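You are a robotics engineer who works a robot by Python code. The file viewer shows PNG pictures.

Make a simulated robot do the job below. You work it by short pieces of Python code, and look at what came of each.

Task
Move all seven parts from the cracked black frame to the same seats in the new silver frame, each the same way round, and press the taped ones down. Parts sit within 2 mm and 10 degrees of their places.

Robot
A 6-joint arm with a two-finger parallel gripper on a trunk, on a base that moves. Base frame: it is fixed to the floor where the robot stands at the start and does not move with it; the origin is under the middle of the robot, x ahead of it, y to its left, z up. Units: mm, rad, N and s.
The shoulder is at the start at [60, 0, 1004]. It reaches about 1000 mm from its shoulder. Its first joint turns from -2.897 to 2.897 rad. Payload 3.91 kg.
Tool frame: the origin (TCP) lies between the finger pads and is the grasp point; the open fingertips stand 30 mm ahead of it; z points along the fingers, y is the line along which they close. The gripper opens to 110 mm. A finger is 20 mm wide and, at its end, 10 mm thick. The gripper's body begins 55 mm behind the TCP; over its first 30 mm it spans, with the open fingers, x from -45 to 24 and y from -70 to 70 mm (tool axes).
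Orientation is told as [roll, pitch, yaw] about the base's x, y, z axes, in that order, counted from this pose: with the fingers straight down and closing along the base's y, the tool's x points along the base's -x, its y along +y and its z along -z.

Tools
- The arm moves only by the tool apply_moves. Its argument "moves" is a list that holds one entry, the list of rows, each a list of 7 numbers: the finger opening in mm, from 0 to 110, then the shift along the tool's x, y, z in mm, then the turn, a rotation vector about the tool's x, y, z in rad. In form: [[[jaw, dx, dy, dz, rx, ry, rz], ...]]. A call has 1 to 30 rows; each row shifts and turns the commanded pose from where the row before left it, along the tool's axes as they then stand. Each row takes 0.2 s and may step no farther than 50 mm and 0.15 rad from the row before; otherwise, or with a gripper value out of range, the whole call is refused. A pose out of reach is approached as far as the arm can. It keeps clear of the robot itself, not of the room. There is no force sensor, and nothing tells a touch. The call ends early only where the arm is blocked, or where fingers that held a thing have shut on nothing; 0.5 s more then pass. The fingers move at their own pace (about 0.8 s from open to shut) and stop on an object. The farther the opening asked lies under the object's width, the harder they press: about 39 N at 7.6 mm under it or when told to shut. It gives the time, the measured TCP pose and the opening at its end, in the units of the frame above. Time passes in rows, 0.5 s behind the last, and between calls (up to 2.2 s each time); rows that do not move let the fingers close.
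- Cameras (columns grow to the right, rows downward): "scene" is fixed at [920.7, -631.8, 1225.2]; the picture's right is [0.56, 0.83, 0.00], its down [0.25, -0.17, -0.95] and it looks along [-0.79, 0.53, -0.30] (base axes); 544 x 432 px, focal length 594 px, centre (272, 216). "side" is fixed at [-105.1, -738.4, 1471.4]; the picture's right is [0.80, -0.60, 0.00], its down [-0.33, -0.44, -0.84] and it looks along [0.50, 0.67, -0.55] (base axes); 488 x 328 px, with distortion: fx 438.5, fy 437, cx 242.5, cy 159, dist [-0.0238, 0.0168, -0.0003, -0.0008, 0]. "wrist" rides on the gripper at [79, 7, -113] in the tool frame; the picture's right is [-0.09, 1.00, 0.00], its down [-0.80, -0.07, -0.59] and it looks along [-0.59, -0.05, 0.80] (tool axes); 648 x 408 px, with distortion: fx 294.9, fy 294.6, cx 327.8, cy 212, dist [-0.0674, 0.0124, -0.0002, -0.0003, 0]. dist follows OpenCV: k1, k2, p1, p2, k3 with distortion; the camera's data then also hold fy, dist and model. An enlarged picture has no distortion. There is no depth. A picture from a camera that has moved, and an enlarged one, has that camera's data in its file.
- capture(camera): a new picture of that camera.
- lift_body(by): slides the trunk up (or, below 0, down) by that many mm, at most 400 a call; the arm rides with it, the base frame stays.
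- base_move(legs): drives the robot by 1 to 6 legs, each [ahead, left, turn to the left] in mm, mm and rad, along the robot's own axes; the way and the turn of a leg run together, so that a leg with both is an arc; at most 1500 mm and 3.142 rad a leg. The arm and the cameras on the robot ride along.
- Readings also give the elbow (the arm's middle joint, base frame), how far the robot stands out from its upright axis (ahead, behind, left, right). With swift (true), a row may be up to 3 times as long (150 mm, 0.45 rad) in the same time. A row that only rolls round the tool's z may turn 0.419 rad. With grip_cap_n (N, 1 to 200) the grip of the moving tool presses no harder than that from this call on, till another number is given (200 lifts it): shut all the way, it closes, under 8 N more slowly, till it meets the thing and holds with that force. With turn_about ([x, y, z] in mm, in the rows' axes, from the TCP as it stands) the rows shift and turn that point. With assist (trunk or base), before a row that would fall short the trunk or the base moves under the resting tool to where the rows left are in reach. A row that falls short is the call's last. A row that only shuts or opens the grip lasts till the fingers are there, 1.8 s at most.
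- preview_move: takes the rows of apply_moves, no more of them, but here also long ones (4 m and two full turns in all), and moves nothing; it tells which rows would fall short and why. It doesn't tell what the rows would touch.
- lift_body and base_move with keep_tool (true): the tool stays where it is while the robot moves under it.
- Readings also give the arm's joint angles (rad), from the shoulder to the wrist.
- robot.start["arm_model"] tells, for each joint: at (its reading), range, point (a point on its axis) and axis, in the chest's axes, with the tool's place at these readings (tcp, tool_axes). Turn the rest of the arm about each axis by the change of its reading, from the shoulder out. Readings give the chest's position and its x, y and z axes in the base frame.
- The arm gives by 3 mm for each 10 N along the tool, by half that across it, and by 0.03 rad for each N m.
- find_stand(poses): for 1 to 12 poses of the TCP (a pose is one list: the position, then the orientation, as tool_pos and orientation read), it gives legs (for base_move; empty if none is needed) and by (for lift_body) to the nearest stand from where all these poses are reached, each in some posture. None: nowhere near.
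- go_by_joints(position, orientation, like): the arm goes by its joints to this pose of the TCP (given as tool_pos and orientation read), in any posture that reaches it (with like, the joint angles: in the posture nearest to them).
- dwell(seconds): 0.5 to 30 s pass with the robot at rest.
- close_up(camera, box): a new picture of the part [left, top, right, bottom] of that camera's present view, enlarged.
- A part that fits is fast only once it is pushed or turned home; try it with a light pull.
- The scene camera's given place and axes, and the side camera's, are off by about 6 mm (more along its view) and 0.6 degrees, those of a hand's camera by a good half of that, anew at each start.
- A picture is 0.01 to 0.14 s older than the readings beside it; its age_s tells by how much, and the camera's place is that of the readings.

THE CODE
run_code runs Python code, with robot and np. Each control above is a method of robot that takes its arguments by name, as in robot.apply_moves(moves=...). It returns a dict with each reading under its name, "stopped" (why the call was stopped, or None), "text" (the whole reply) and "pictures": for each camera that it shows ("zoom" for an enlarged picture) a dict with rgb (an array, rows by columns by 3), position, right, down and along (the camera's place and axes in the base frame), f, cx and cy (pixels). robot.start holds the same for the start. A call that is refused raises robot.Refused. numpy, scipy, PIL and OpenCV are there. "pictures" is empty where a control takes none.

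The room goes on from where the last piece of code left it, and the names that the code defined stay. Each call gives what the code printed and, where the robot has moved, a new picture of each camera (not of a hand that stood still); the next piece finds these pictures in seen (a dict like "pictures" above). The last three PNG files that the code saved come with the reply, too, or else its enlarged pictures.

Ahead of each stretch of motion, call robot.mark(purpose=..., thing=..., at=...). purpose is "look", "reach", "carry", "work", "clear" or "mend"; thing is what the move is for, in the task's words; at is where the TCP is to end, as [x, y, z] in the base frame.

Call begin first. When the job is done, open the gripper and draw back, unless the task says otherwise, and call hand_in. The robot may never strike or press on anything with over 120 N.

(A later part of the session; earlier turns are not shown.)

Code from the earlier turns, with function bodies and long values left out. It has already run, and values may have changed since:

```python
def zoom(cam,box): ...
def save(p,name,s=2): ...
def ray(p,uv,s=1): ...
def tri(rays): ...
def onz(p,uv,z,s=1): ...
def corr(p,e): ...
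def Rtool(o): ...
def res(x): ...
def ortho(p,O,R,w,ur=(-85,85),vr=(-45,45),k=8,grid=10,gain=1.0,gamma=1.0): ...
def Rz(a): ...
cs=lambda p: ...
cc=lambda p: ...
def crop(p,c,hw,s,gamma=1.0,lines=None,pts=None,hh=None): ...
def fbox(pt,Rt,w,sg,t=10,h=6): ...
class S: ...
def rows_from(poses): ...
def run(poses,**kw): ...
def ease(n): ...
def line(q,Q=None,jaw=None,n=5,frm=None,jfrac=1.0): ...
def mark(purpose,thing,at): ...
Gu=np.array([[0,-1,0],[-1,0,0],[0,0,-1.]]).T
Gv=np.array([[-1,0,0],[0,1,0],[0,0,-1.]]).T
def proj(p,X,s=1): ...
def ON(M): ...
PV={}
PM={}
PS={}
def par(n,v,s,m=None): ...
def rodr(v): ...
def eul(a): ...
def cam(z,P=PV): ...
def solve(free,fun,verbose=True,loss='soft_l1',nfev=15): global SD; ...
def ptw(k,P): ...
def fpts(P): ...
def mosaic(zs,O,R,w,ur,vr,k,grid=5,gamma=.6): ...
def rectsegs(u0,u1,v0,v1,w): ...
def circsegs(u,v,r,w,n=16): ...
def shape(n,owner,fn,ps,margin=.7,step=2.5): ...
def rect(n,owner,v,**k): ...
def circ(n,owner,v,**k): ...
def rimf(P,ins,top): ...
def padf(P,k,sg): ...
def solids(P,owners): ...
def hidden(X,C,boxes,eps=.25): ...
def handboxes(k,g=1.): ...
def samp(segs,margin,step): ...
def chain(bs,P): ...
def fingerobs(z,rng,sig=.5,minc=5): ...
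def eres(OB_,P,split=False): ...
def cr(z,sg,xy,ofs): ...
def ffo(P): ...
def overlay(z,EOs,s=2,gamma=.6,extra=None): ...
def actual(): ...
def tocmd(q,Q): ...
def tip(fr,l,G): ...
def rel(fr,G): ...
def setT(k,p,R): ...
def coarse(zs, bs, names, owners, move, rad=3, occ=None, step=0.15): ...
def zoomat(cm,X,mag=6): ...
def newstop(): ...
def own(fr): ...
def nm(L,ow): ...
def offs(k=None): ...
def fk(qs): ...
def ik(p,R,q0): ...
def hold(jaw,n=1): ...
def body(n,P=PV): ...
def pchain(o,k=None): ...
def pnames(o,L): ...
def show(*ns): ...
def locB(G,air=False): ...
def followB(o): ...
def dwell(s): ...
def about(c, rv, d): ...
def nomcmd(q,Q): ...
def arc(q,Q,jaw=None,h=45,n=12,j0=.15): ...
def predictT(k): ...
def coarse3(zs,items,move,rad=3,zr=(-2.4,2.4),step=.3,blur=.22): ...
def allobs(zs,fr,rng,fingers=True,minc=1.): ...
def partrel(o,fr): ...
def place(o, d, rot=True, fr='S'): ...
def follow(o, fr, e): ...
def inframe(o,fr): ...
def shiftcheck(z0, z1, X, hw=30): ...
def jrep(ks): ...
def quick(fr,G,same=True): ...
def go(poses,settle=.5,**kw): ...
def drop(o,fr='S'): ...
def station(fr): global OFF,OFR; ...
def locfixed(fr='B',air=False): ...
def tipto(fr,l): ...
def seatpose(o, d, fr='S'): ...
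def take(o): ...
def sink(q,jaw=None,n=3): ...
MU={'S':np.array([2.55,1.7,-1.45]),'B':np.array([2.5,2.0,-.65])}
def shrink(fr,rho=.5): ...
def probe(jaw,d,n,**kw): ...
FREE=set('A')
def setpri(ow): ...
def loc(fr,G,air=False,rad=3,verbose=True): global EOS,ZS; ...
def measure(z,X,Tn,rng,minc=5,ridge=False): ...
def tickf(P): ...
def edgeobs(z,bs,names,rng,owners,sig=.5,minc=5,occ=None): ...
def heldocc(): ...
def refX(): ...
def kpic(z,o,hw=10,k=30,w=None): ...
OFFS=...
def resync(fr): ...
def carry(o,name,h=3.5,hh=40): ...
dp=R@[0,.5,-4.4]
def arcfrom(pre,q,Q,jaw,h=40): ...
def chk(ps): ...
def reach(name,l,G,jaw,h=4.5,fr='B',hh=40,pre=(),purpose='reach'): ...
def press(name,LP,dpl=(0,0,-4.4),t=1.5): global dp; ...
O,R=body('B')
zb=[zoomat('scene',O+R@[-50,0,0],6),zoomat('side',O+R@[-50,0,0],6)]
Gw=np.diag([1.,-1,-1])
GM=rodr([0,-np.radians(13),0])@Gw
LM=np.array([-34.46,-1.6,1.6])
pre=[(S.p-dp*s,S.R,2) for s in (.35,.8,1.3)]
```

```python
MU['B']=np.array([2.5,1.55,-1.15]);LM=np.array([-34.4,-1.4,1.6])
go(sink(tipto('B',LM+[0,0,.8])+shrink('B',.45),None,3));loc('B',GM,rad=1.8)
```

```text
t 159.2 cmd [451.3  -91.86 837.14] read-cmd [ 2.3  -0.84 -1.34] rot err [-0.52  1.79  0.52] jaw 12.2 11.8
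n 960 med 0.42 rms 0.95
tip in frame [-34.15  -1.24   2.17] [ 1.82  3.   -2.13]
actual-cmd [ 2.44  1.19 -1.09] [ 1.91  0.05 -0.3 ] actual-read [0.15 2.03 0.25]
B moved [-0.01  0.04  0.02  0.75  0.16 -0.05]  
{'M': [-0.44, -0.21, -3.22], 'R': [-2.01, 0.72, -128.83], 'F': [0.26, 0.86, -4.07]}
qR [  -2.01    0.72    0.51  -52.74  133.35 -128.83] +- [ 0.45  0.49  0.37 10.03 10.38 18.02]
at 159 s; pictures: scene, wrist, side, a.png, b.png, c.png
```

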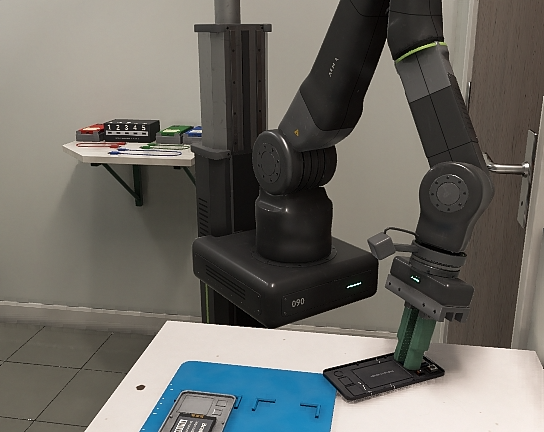

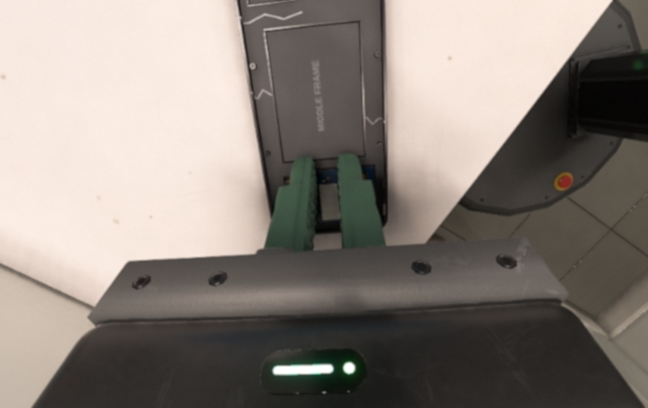

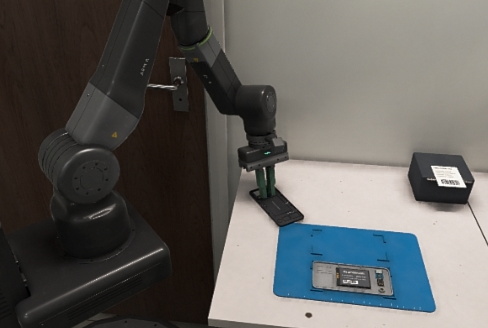

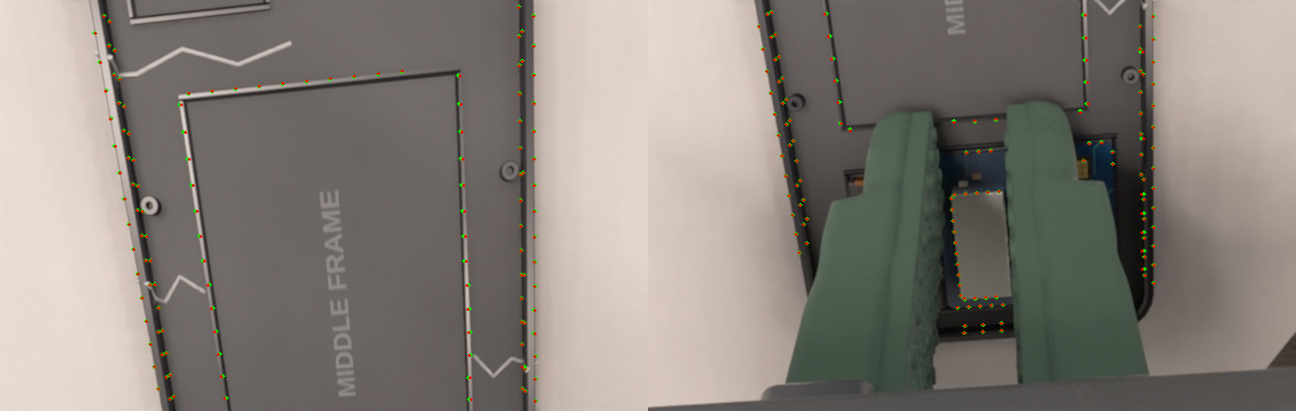

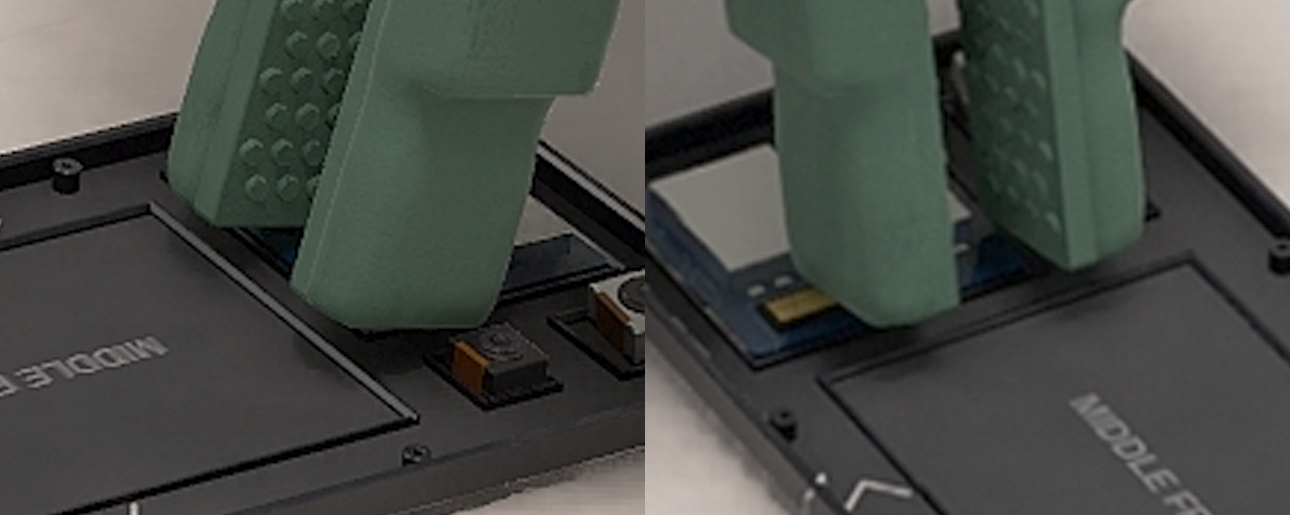

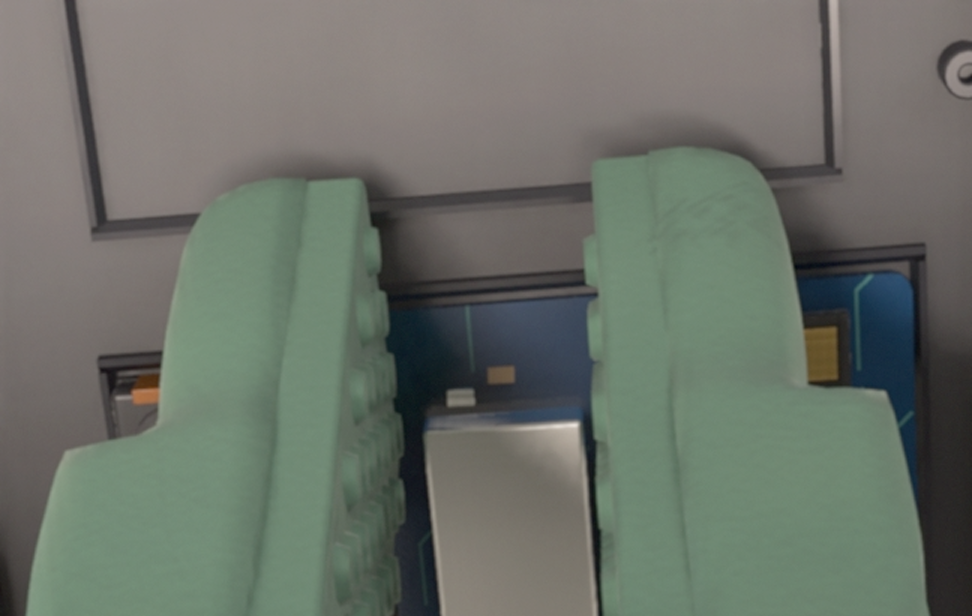

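```python
LM=np.array([-34.5,-1.5,1.45])
go([(tipto('B',LM)+shrink('B',.45),S.R,S.jaw)]);loc('B',GM,rad=1.8)
```

```text
t 160.4 cmd [451.08 -91.68 836.44] read-cmd [-0.08 -0.32 -0.44] rot err [0.63 2.58 1.28] jaw 12.2 11.8
n 951 med 0.46 rms 1.01
tip in frame [-34.38  -1.65   1.13] [ 0.42  4.08 -2.78]
actual-cmd [ 2.19  1.17 -1.53] [ 3.09  0.41 -0.39] actual-read [ 2.26  1.49 -1.08]
B moved [-0.11 -0.08 -0.1   0.85  0.02  0.57]  
{'M': [-0.37, -0.22, -3.57], 'R': [-2.05, 0.76, -117.61], 'F': [0.27, 0.96, -1.69]}
qR [  -2.05    0.76    0.46  -48.02  117.84 -117.61] +- [ 0.45  0.49  0.37  9.98 11.03 18.46]
at 160 s; pictures: scene, wrist, side, a.png, b.png, c.png
```

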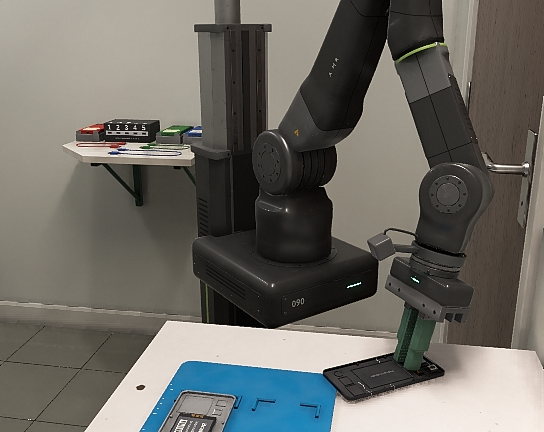

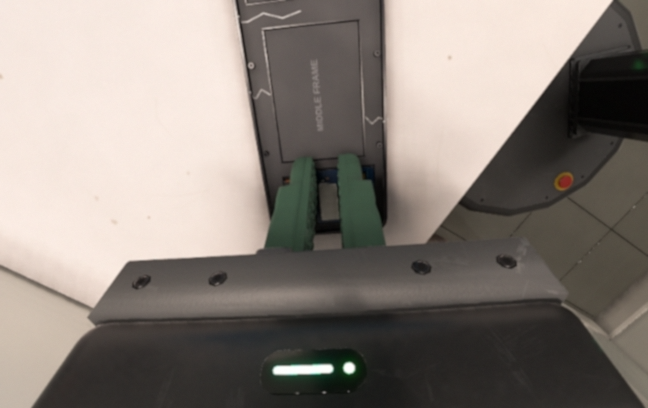

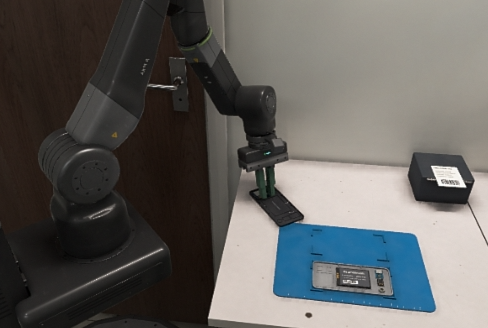

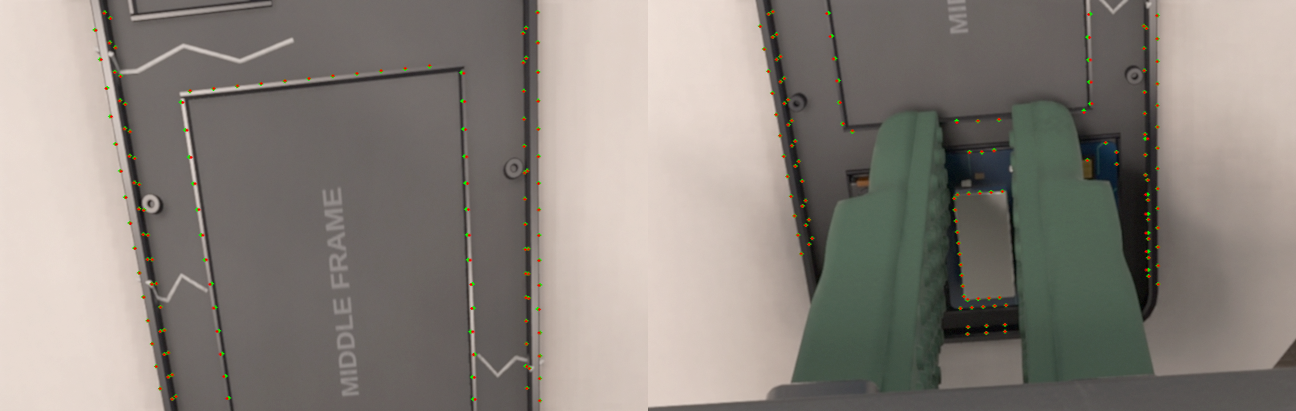

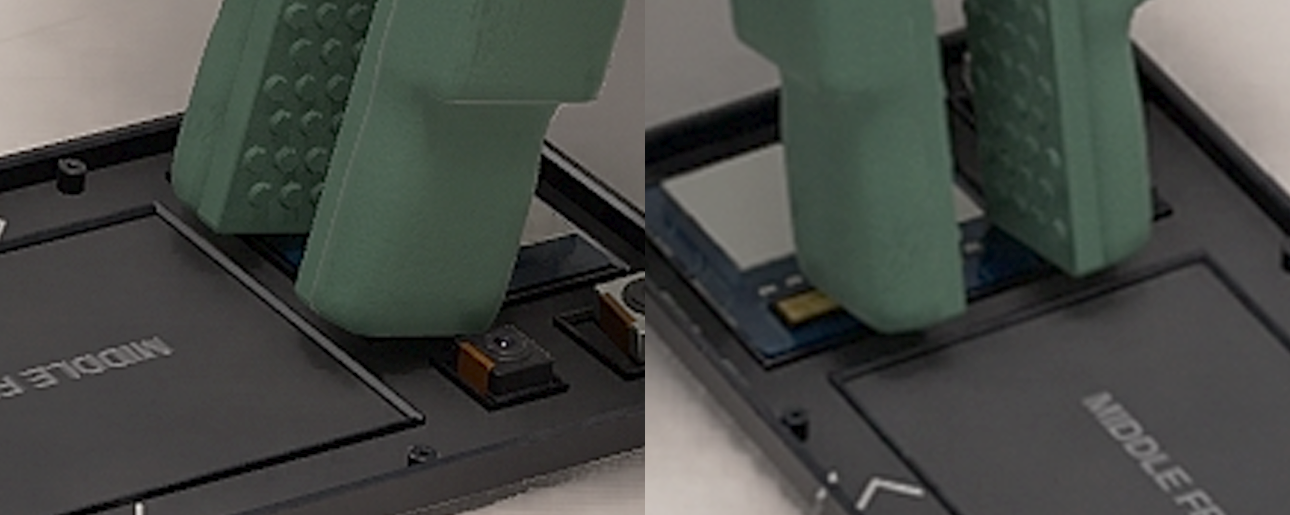

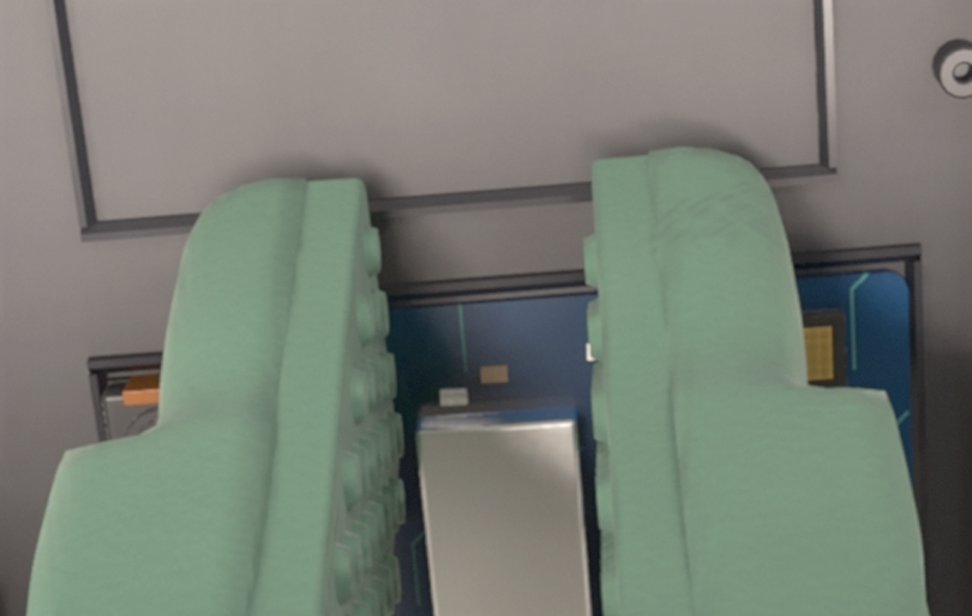

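```python
go(hold(8.6,1));loc('B',GM,rad=1.5)
```

```text
t 161.5 cmd [451.08 -91.68 836.44] read-cmd [ 0.02  0.18 -0.44] rot err [-1.18  3.87  0.03] jaw 8.6 9.2
n 943 med 0.43 rms 0.98
tip in frame [-34.46  -1.28   1.17] [-1.79  4.71 -5.73]
actual-cmd [ 2.39  1.75 -1.49] [ 4.08  3.36 -0.95] actual-read [ 2.37  1.56 -1.05]
B moved [-0.19  0.57 -0.   -0.92 -0.13  2.46]  
{'M': [-0.34, -0.19, -9.33], 'R': [-1.95, 0.64, -90.54], 'F': [0.32, 0.99, 1.24]}
qR [ -1.95   0.64   0.4  -45.19  97.64 -90.54] +- [ 0.45  0.49  0.37 10.06 11.   18.92]
at 162 s; pictures: scene, wrist, side, a.png, b.png, c.png
```

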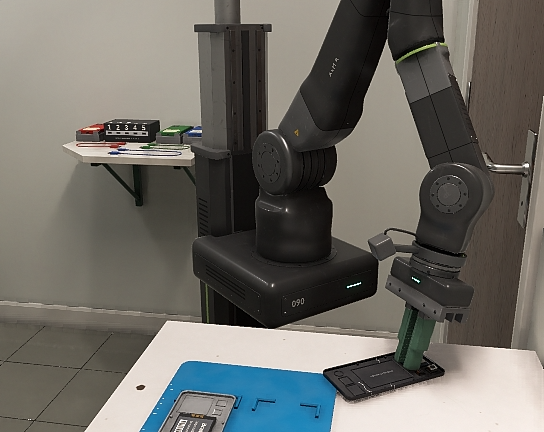

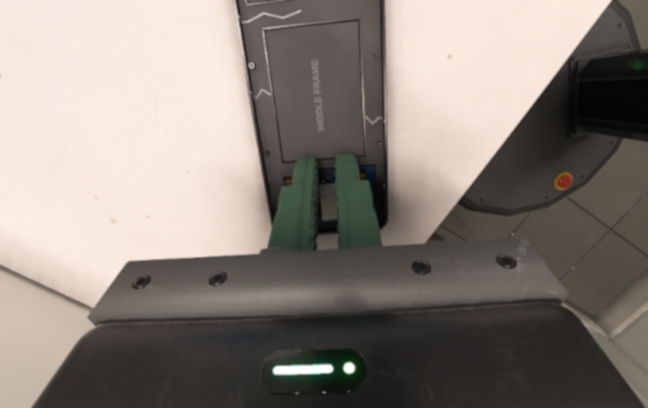

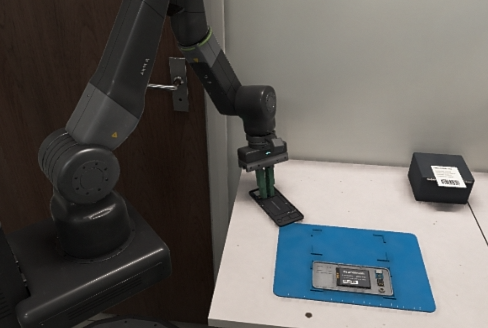

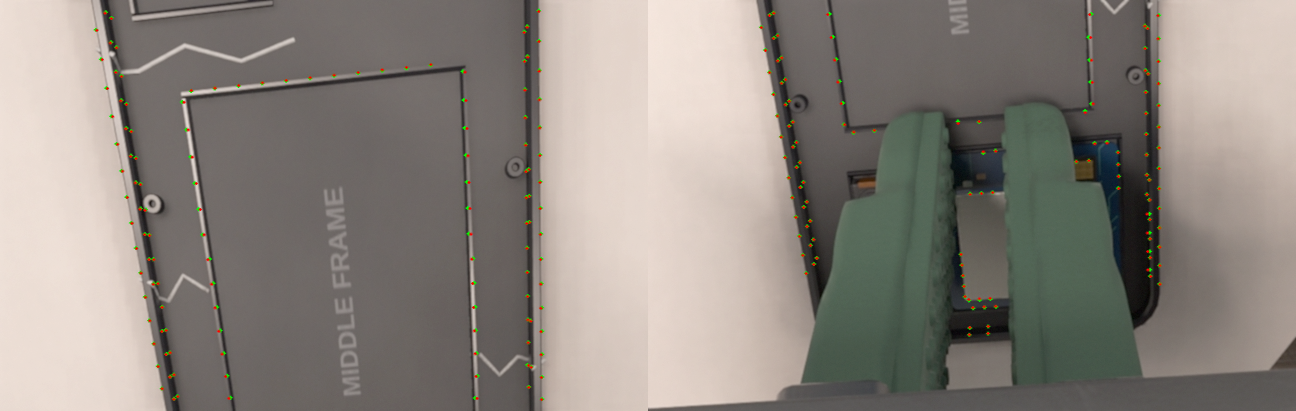

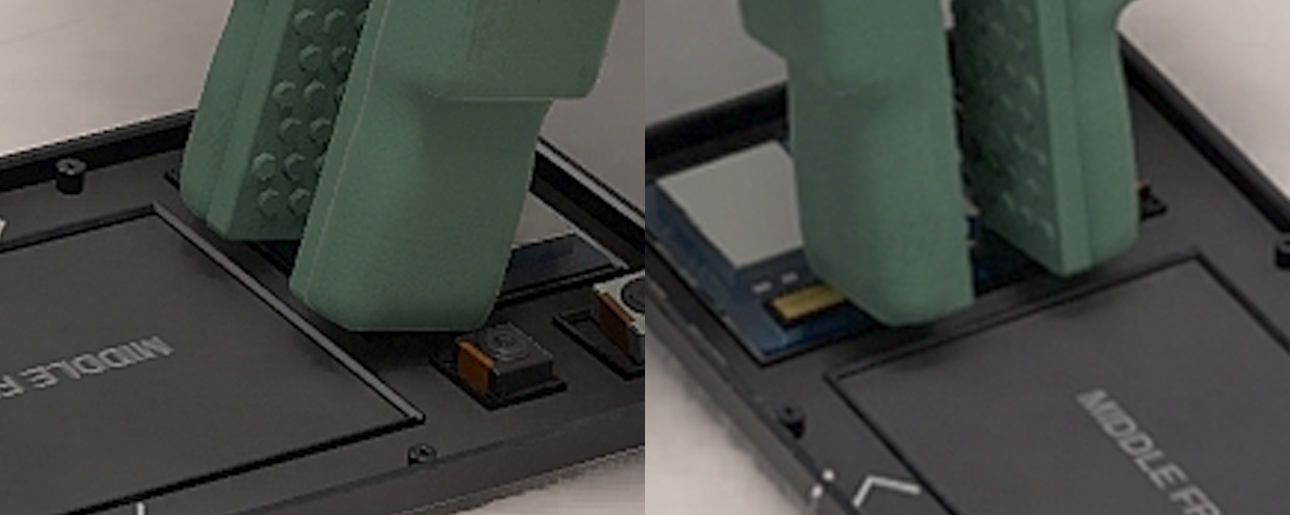

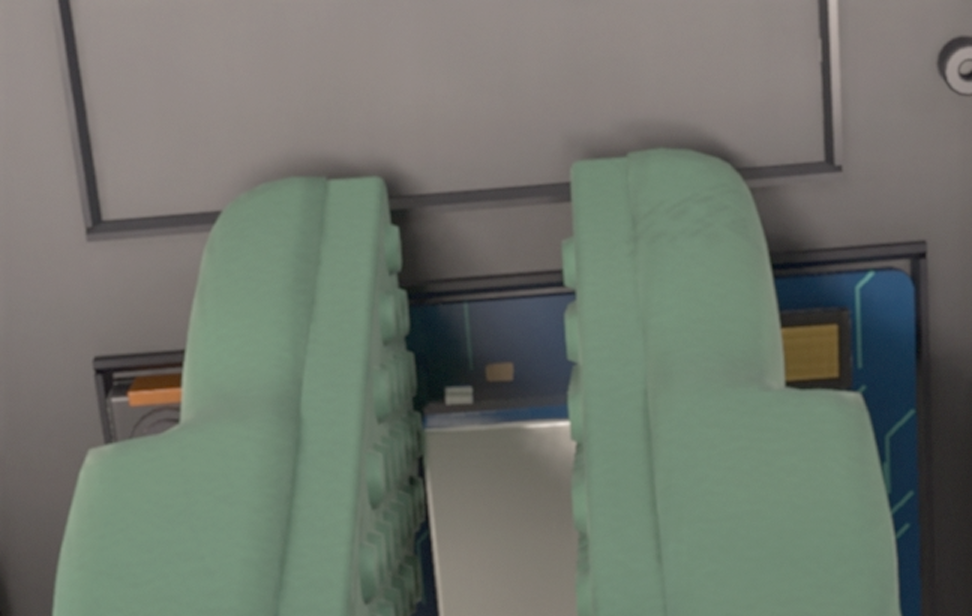

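```python
O,R=body('B');q=S.p+R@[0,0,3.];mark('carry','main board',q+MU['B']);take('M');ZM0=ZS[2]
go(line(q,None,None,3));loc('B',GM,air=True,rad=2)
```

```text
t 163.0 cmd [451.08 -91.61 839.44] read-cmd [ 1.52  0.71 -2.04] rot err [-1.18  3.87  0.03] jaw 8.6 9.2
n 957 med 0.42 rms 0.81
tip in frame [-35.05  -0.54   3.76] [-1.88  5.11 -6.24]
actual-cmd [ 3.13  2.71 -1.86] [ 4.18  3.37 -1.41] actual-read [1.61 1.99 0.18]
B moved [-0.09  0.51  0.06  0.05 -0.3   0.06]  
{'R': [-1.92, 0.57, -110.12], 'F': [0.14, 0.78, -5.24]}
qR [  -1.92    0.57    0.42  -47.36  110.31 -110.12] +- [ 0.45  0.49  0.37  9.94 10.42 18.21]
qM [-0.43 -0.21 -0.01 -0.45  5.41 -7.1 ] +- [0.02 0.02 0.03 3.62 2.7  1.6 ]
held M vs seat [-1.02  0.53  2.59] [-0.52  5.81 -7.62]
at 163 s; pictures: scene, wrist, side, a.png, b.png, c.png
```

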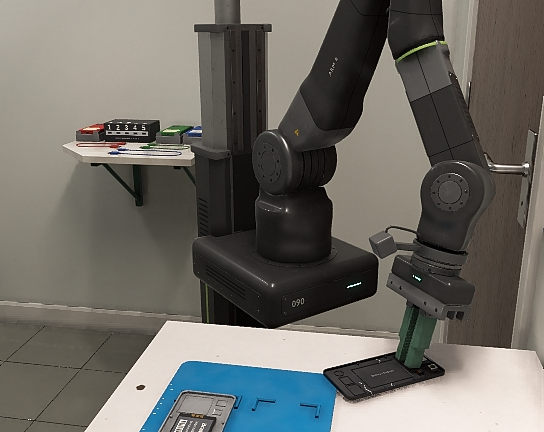

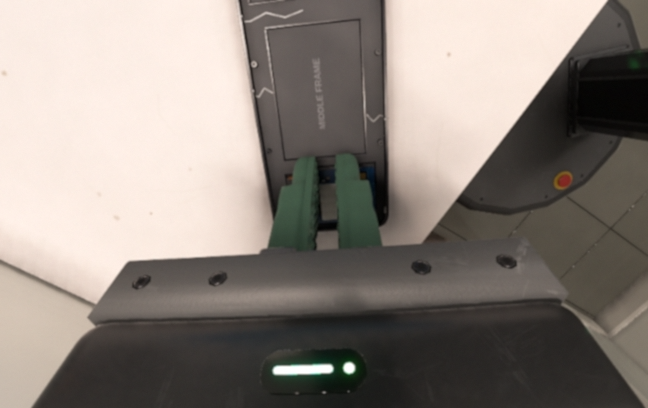

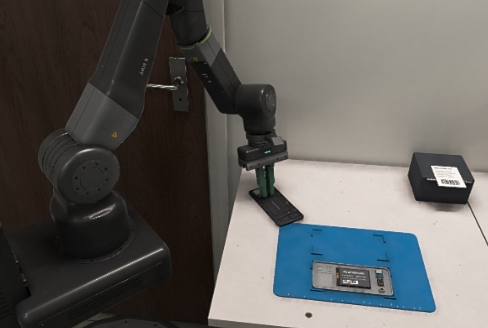

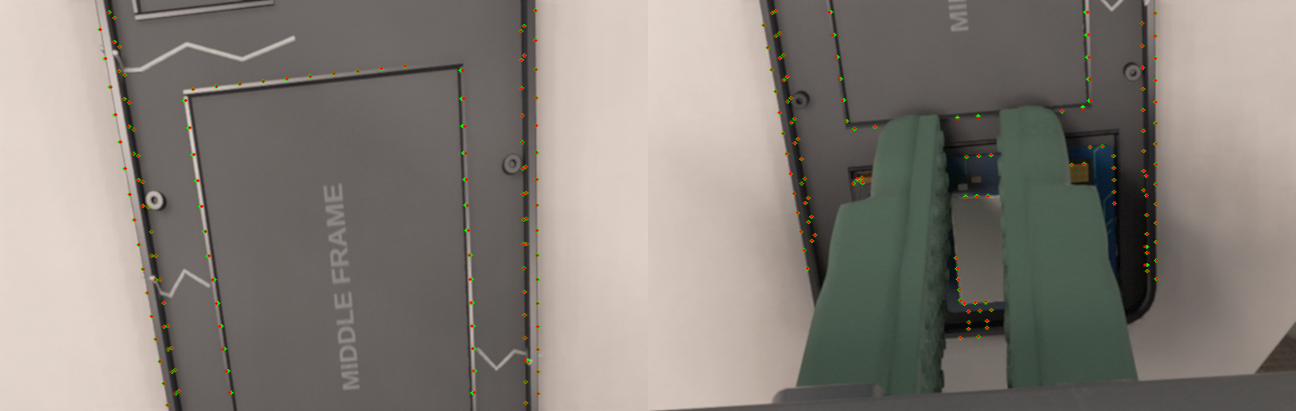

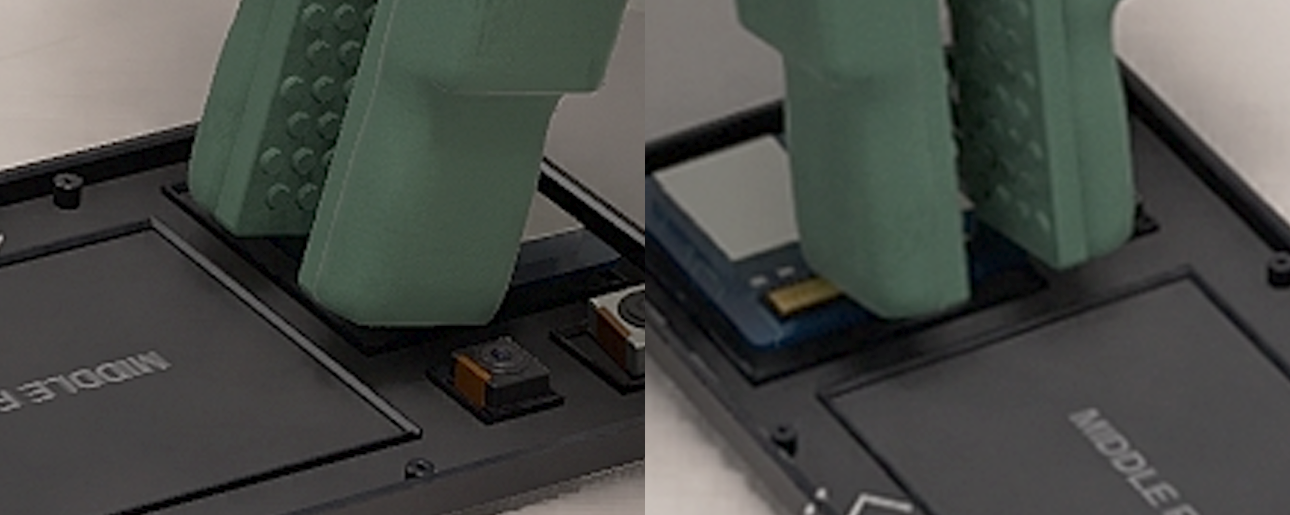

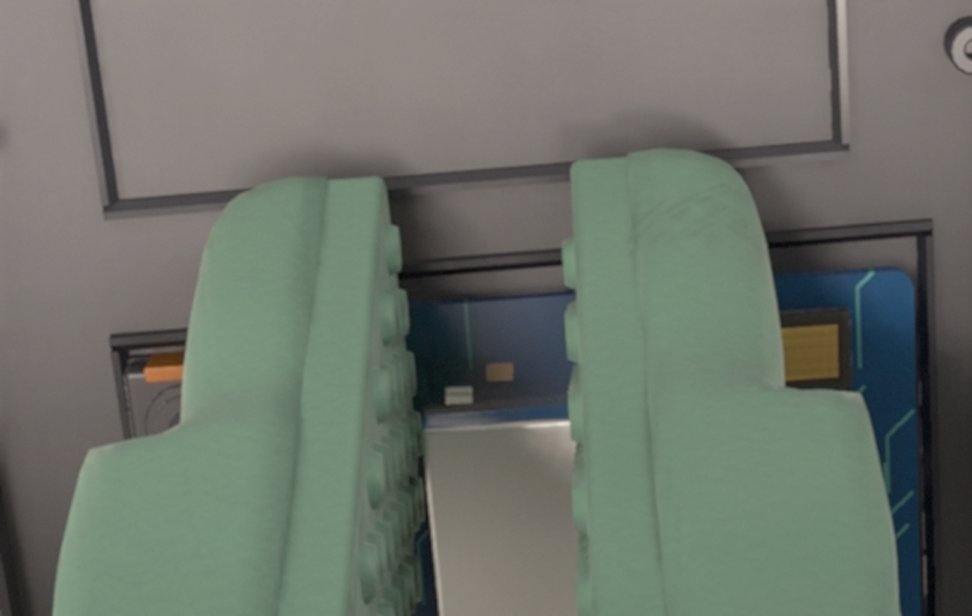

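```python
PV['qM']=np.array([-.4,-.2,0,0,.002,-.007]);PM['qM']=PV['qM'].copy();PS['qM']=np.array([.1,.05,.05,.004,.006,.004])
MU['S']=np.array([2.5,1.7,-1.6]);OFFS['S']=(MU['S'],np.array([.003,.003,.0]))
carry('M','main board',h=3.6);loc('S',GM)
```

```text
t 166.9 cmd [ 383.11 -369.31  842.34] read-cmd [ 1.39 -1.99 -2.04] rot err [ -2.3    7.41 -10.73] jaw 8.6 9.2
n 1357 med 0.57 rms 0.96
tip in frame [-33.19  -2.08   5.06] [-0.17  7.28 -9.34]
actual-cmd [ 2.57  0.24 -1.31] [  7.33   5.08 -11.08] actual-read [1.18 2.23 0.73]
S moved [ 0.06  0.05  0.01 -0.04 -0.05 -0.47] in holder [ 0.04 -0.43 -0.05]
{'U': [-0.59, 0.04, -3.65], 'A': [0.21, 0.15, 3.38], 'K': [-0.39, -0.13, 2.38], 'V': [0.12, -0.03, 5.8]}
qM [-0.42 -0.2  -0.02 -1.24 -1.76 -3.32] +- [0.02 0.02 0.04 2.7  2.66 1.22]
held M vs seat [ 0.8  -0.93  3.9 ] [ 0.37  0.81 -6.94]
at 167 s; pictures: scene, wrist, side, a.png, b.png, c.png
```

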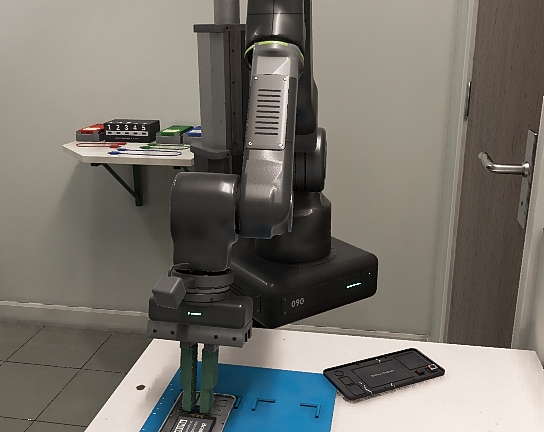

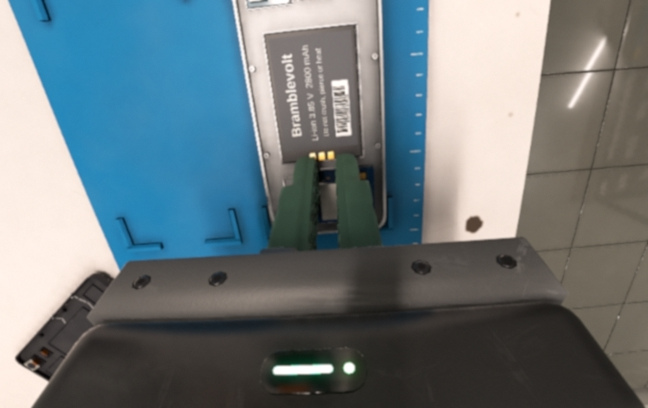

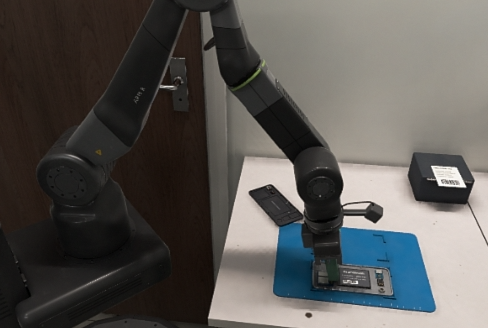

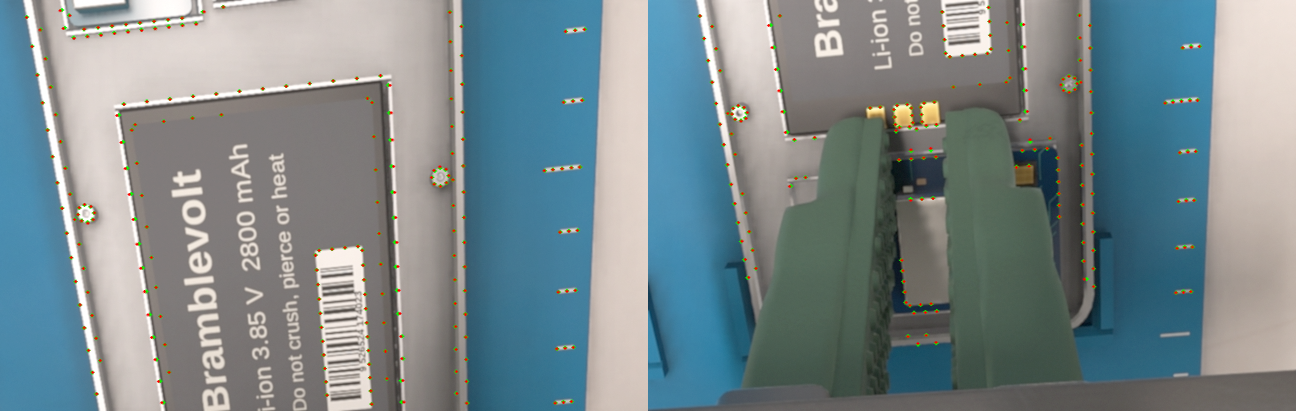

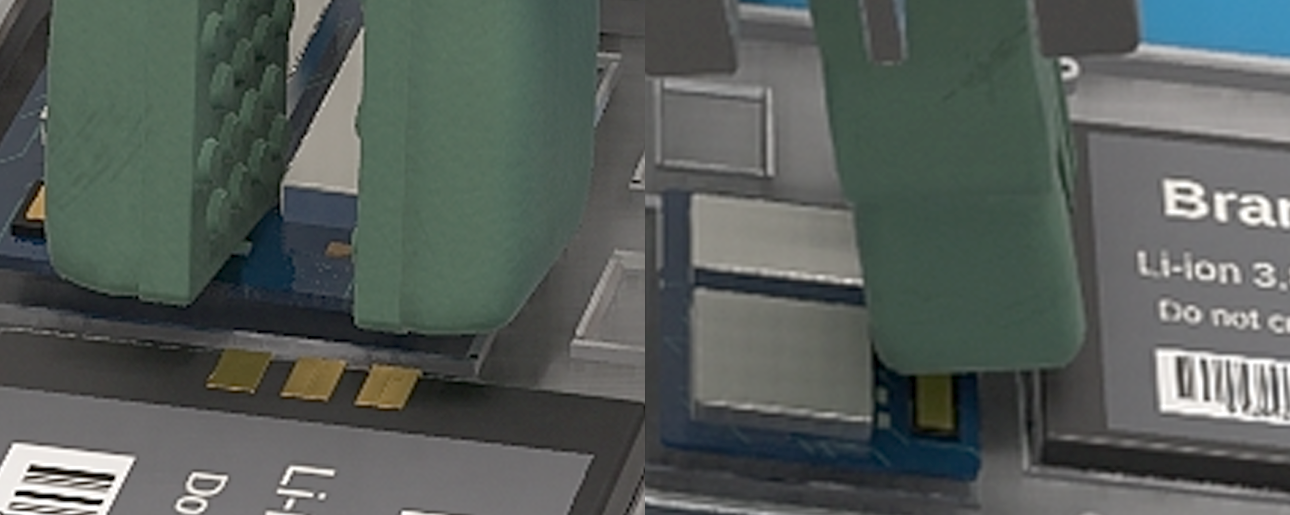

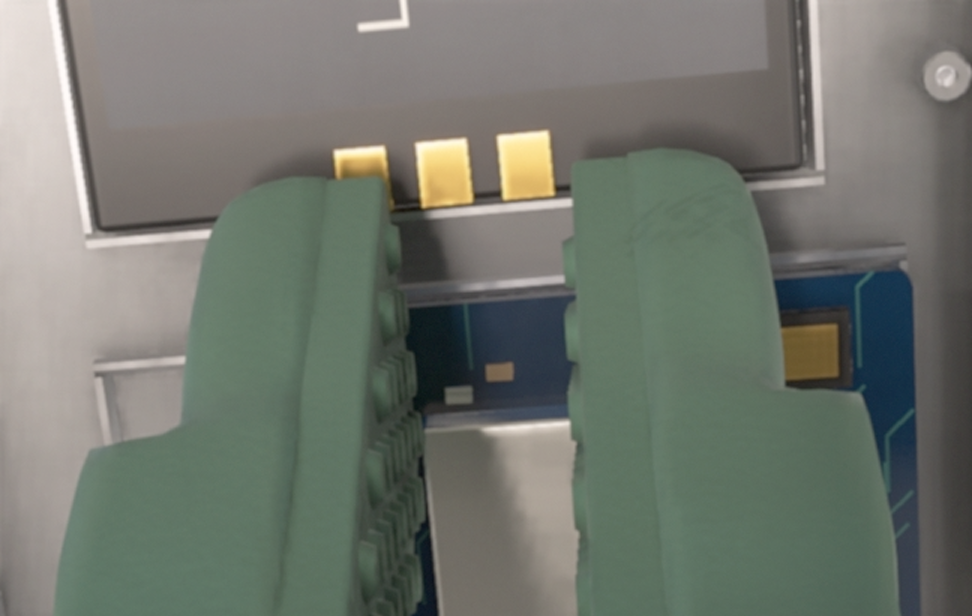

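```python
MU['S']=np.array([2.5,1.3,-1.5])
q,Q=place('M',[0,-.1,.4],rot=False)
go(sink(q+shrink('S',.45),None,3));loc('S',GM,rad=1.8)
```

```text
t 168.3 cmd [ 383.17 -368.73  838.95] read-cmd [ 1.13 -0.67 -1.05] rot err [-0.94  7.42 -0.5 ] jaw 8.6 9.2
n 1322 med 0.59 rms 1.02
tip in frame [-33.39  -1.34   1.92] [ 0.5   7.65 -0.36]
actual-cmd [ 2.88  0.2  -1.08] [ 7.96  4.75 -2.59] actual-read [ 1.75  0.87 -0.03]
S moved [ 0.03 -0.09 -0.02  0.01 -0.15 -0.5 ] in holder [ 0.11 -0.47 -0.06]
{'U': [-0.61, -0.06, -1.78], 'A': [0.22, 0.16, 3.45], 'K': [-0.42, -0.15, 2.66], 'V': [0.11, -0.06, 5.63]}
qM [ -0.35  -0.33  -0.01   6.16  -2.04 -10.33] +- [0.02 0.02 0.04 2.62 2.57 1.24]
held M vs seat [ 0.76 -0.47  0.77] [ 8.45  0.89 -4.98]
at 168 s; pictures: scene, wrist, side, a.png, b.png, c.png
```

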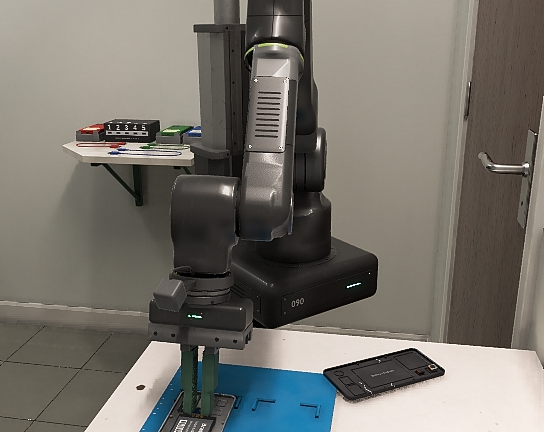

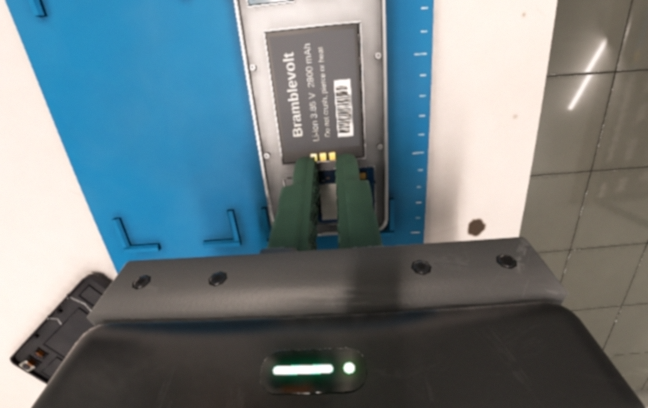

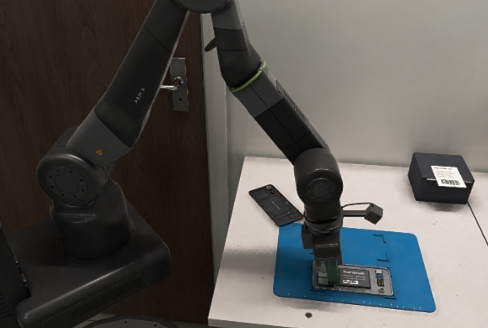

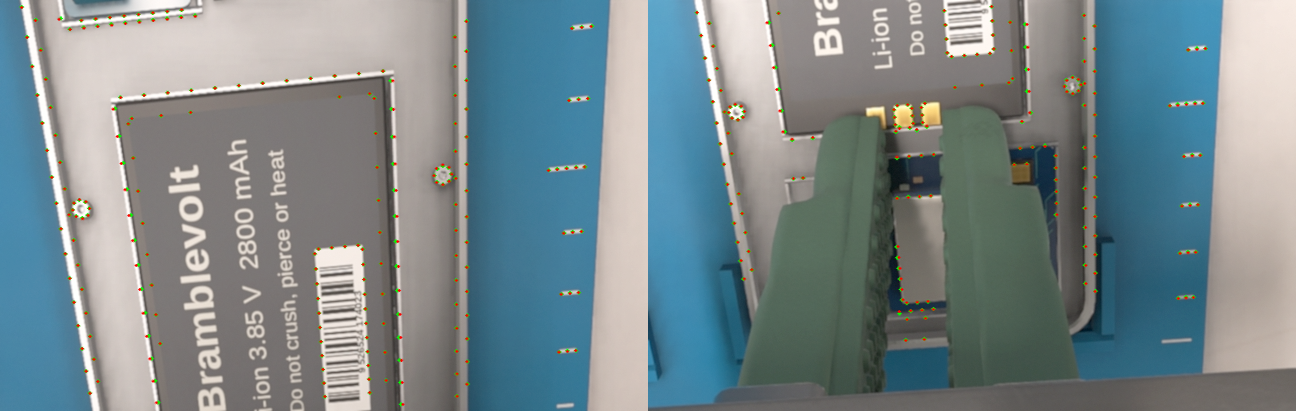

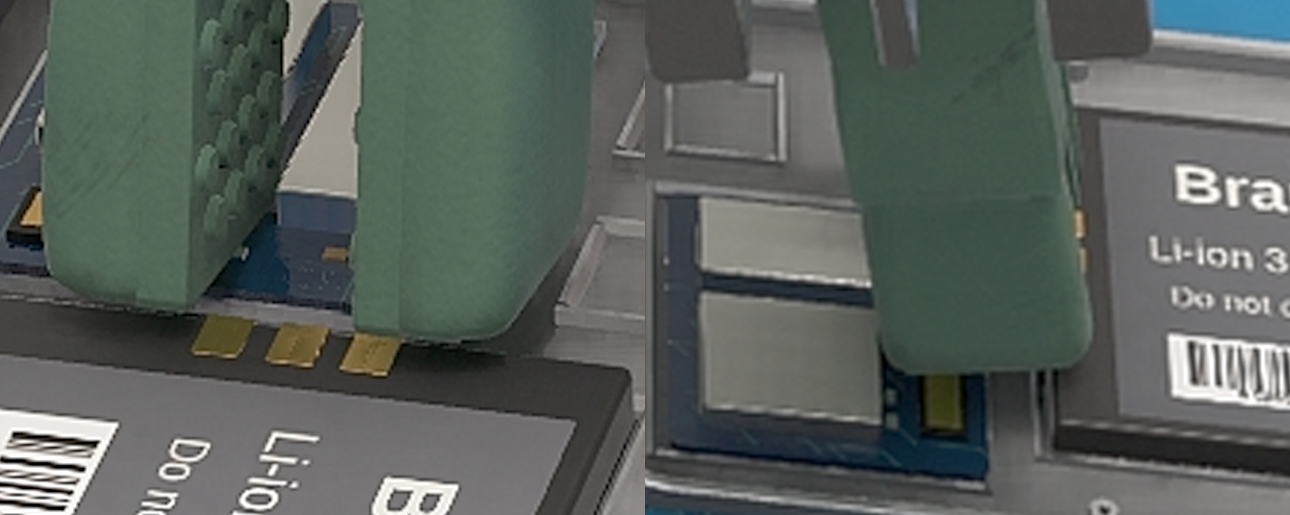

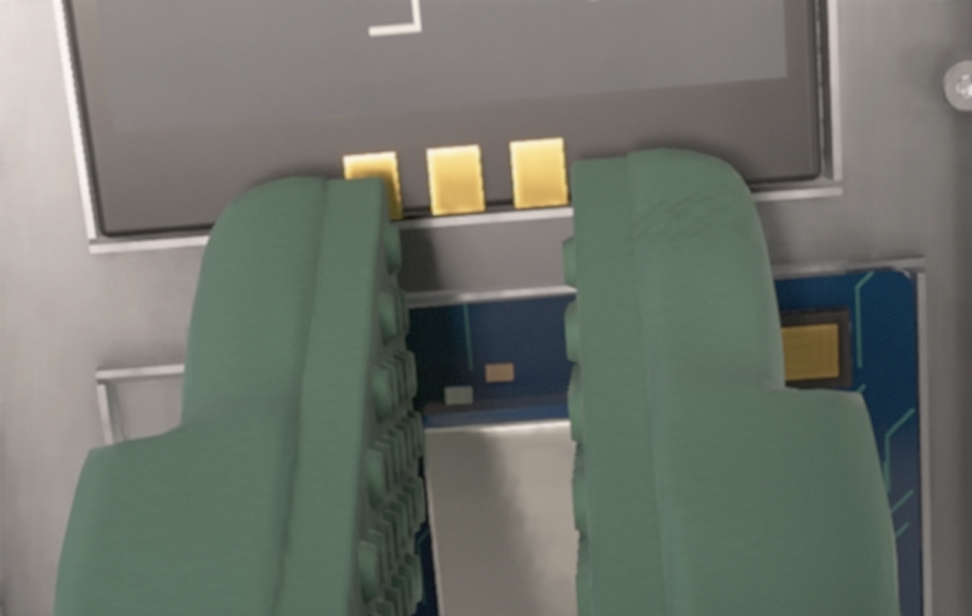

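```python
MU['S']=np.array([2.6,.7,-1.35])
q,Q=place('M',[0,-.15,.1],rot=False);q=q+shrink('S',.45)
go([(np.r_[q[:2],S.p[2]],S.R,S.jaw),(q,S.R,S.jaw)]);loc('S',GM,rad=1.8)
```

```text
t 169.4 cmd [ 383.02 -368.25  838.43] read-cmd [ 2.18 -1.65 -0.33] rot err [-0.94  7.42 -0.5 ] jaw 8.6 9.2
n 1354 med 0.59 rms 1.01
tip in frame [-34.31  -1.23   1.35] [-0.85  8.85 -0.1 ]
actual-cmd [ 2.49  0.61 -1.13] [ 7.83  6.51 -2.95] actual-read [ 0.31  2.27 -0.8 ]
S moved [-0.04  0.15 -0.01  0.01 -0.05 -0.61] in holder [-0.02 -0.39 -0.07]
{'U': [-0.56, -0.07, 7.29], 'A': [0.21, 0.16, 3.29], 'K': [-0.41, -0.17, 2.54], 'V': [0.12, -0.06, 5.55]}
qM [-0.41 -0.5   0.05  1.99  4.12 -5.34] +- [0.02 0.02 0.04 2.57 2.55 1.25]
held M vs seat [-0.22 -0.54  0.3 ] [2.94 8.27 0.28]
at 169 s; pictures: scene, wrist, side, a.png, b.png, c.png
```

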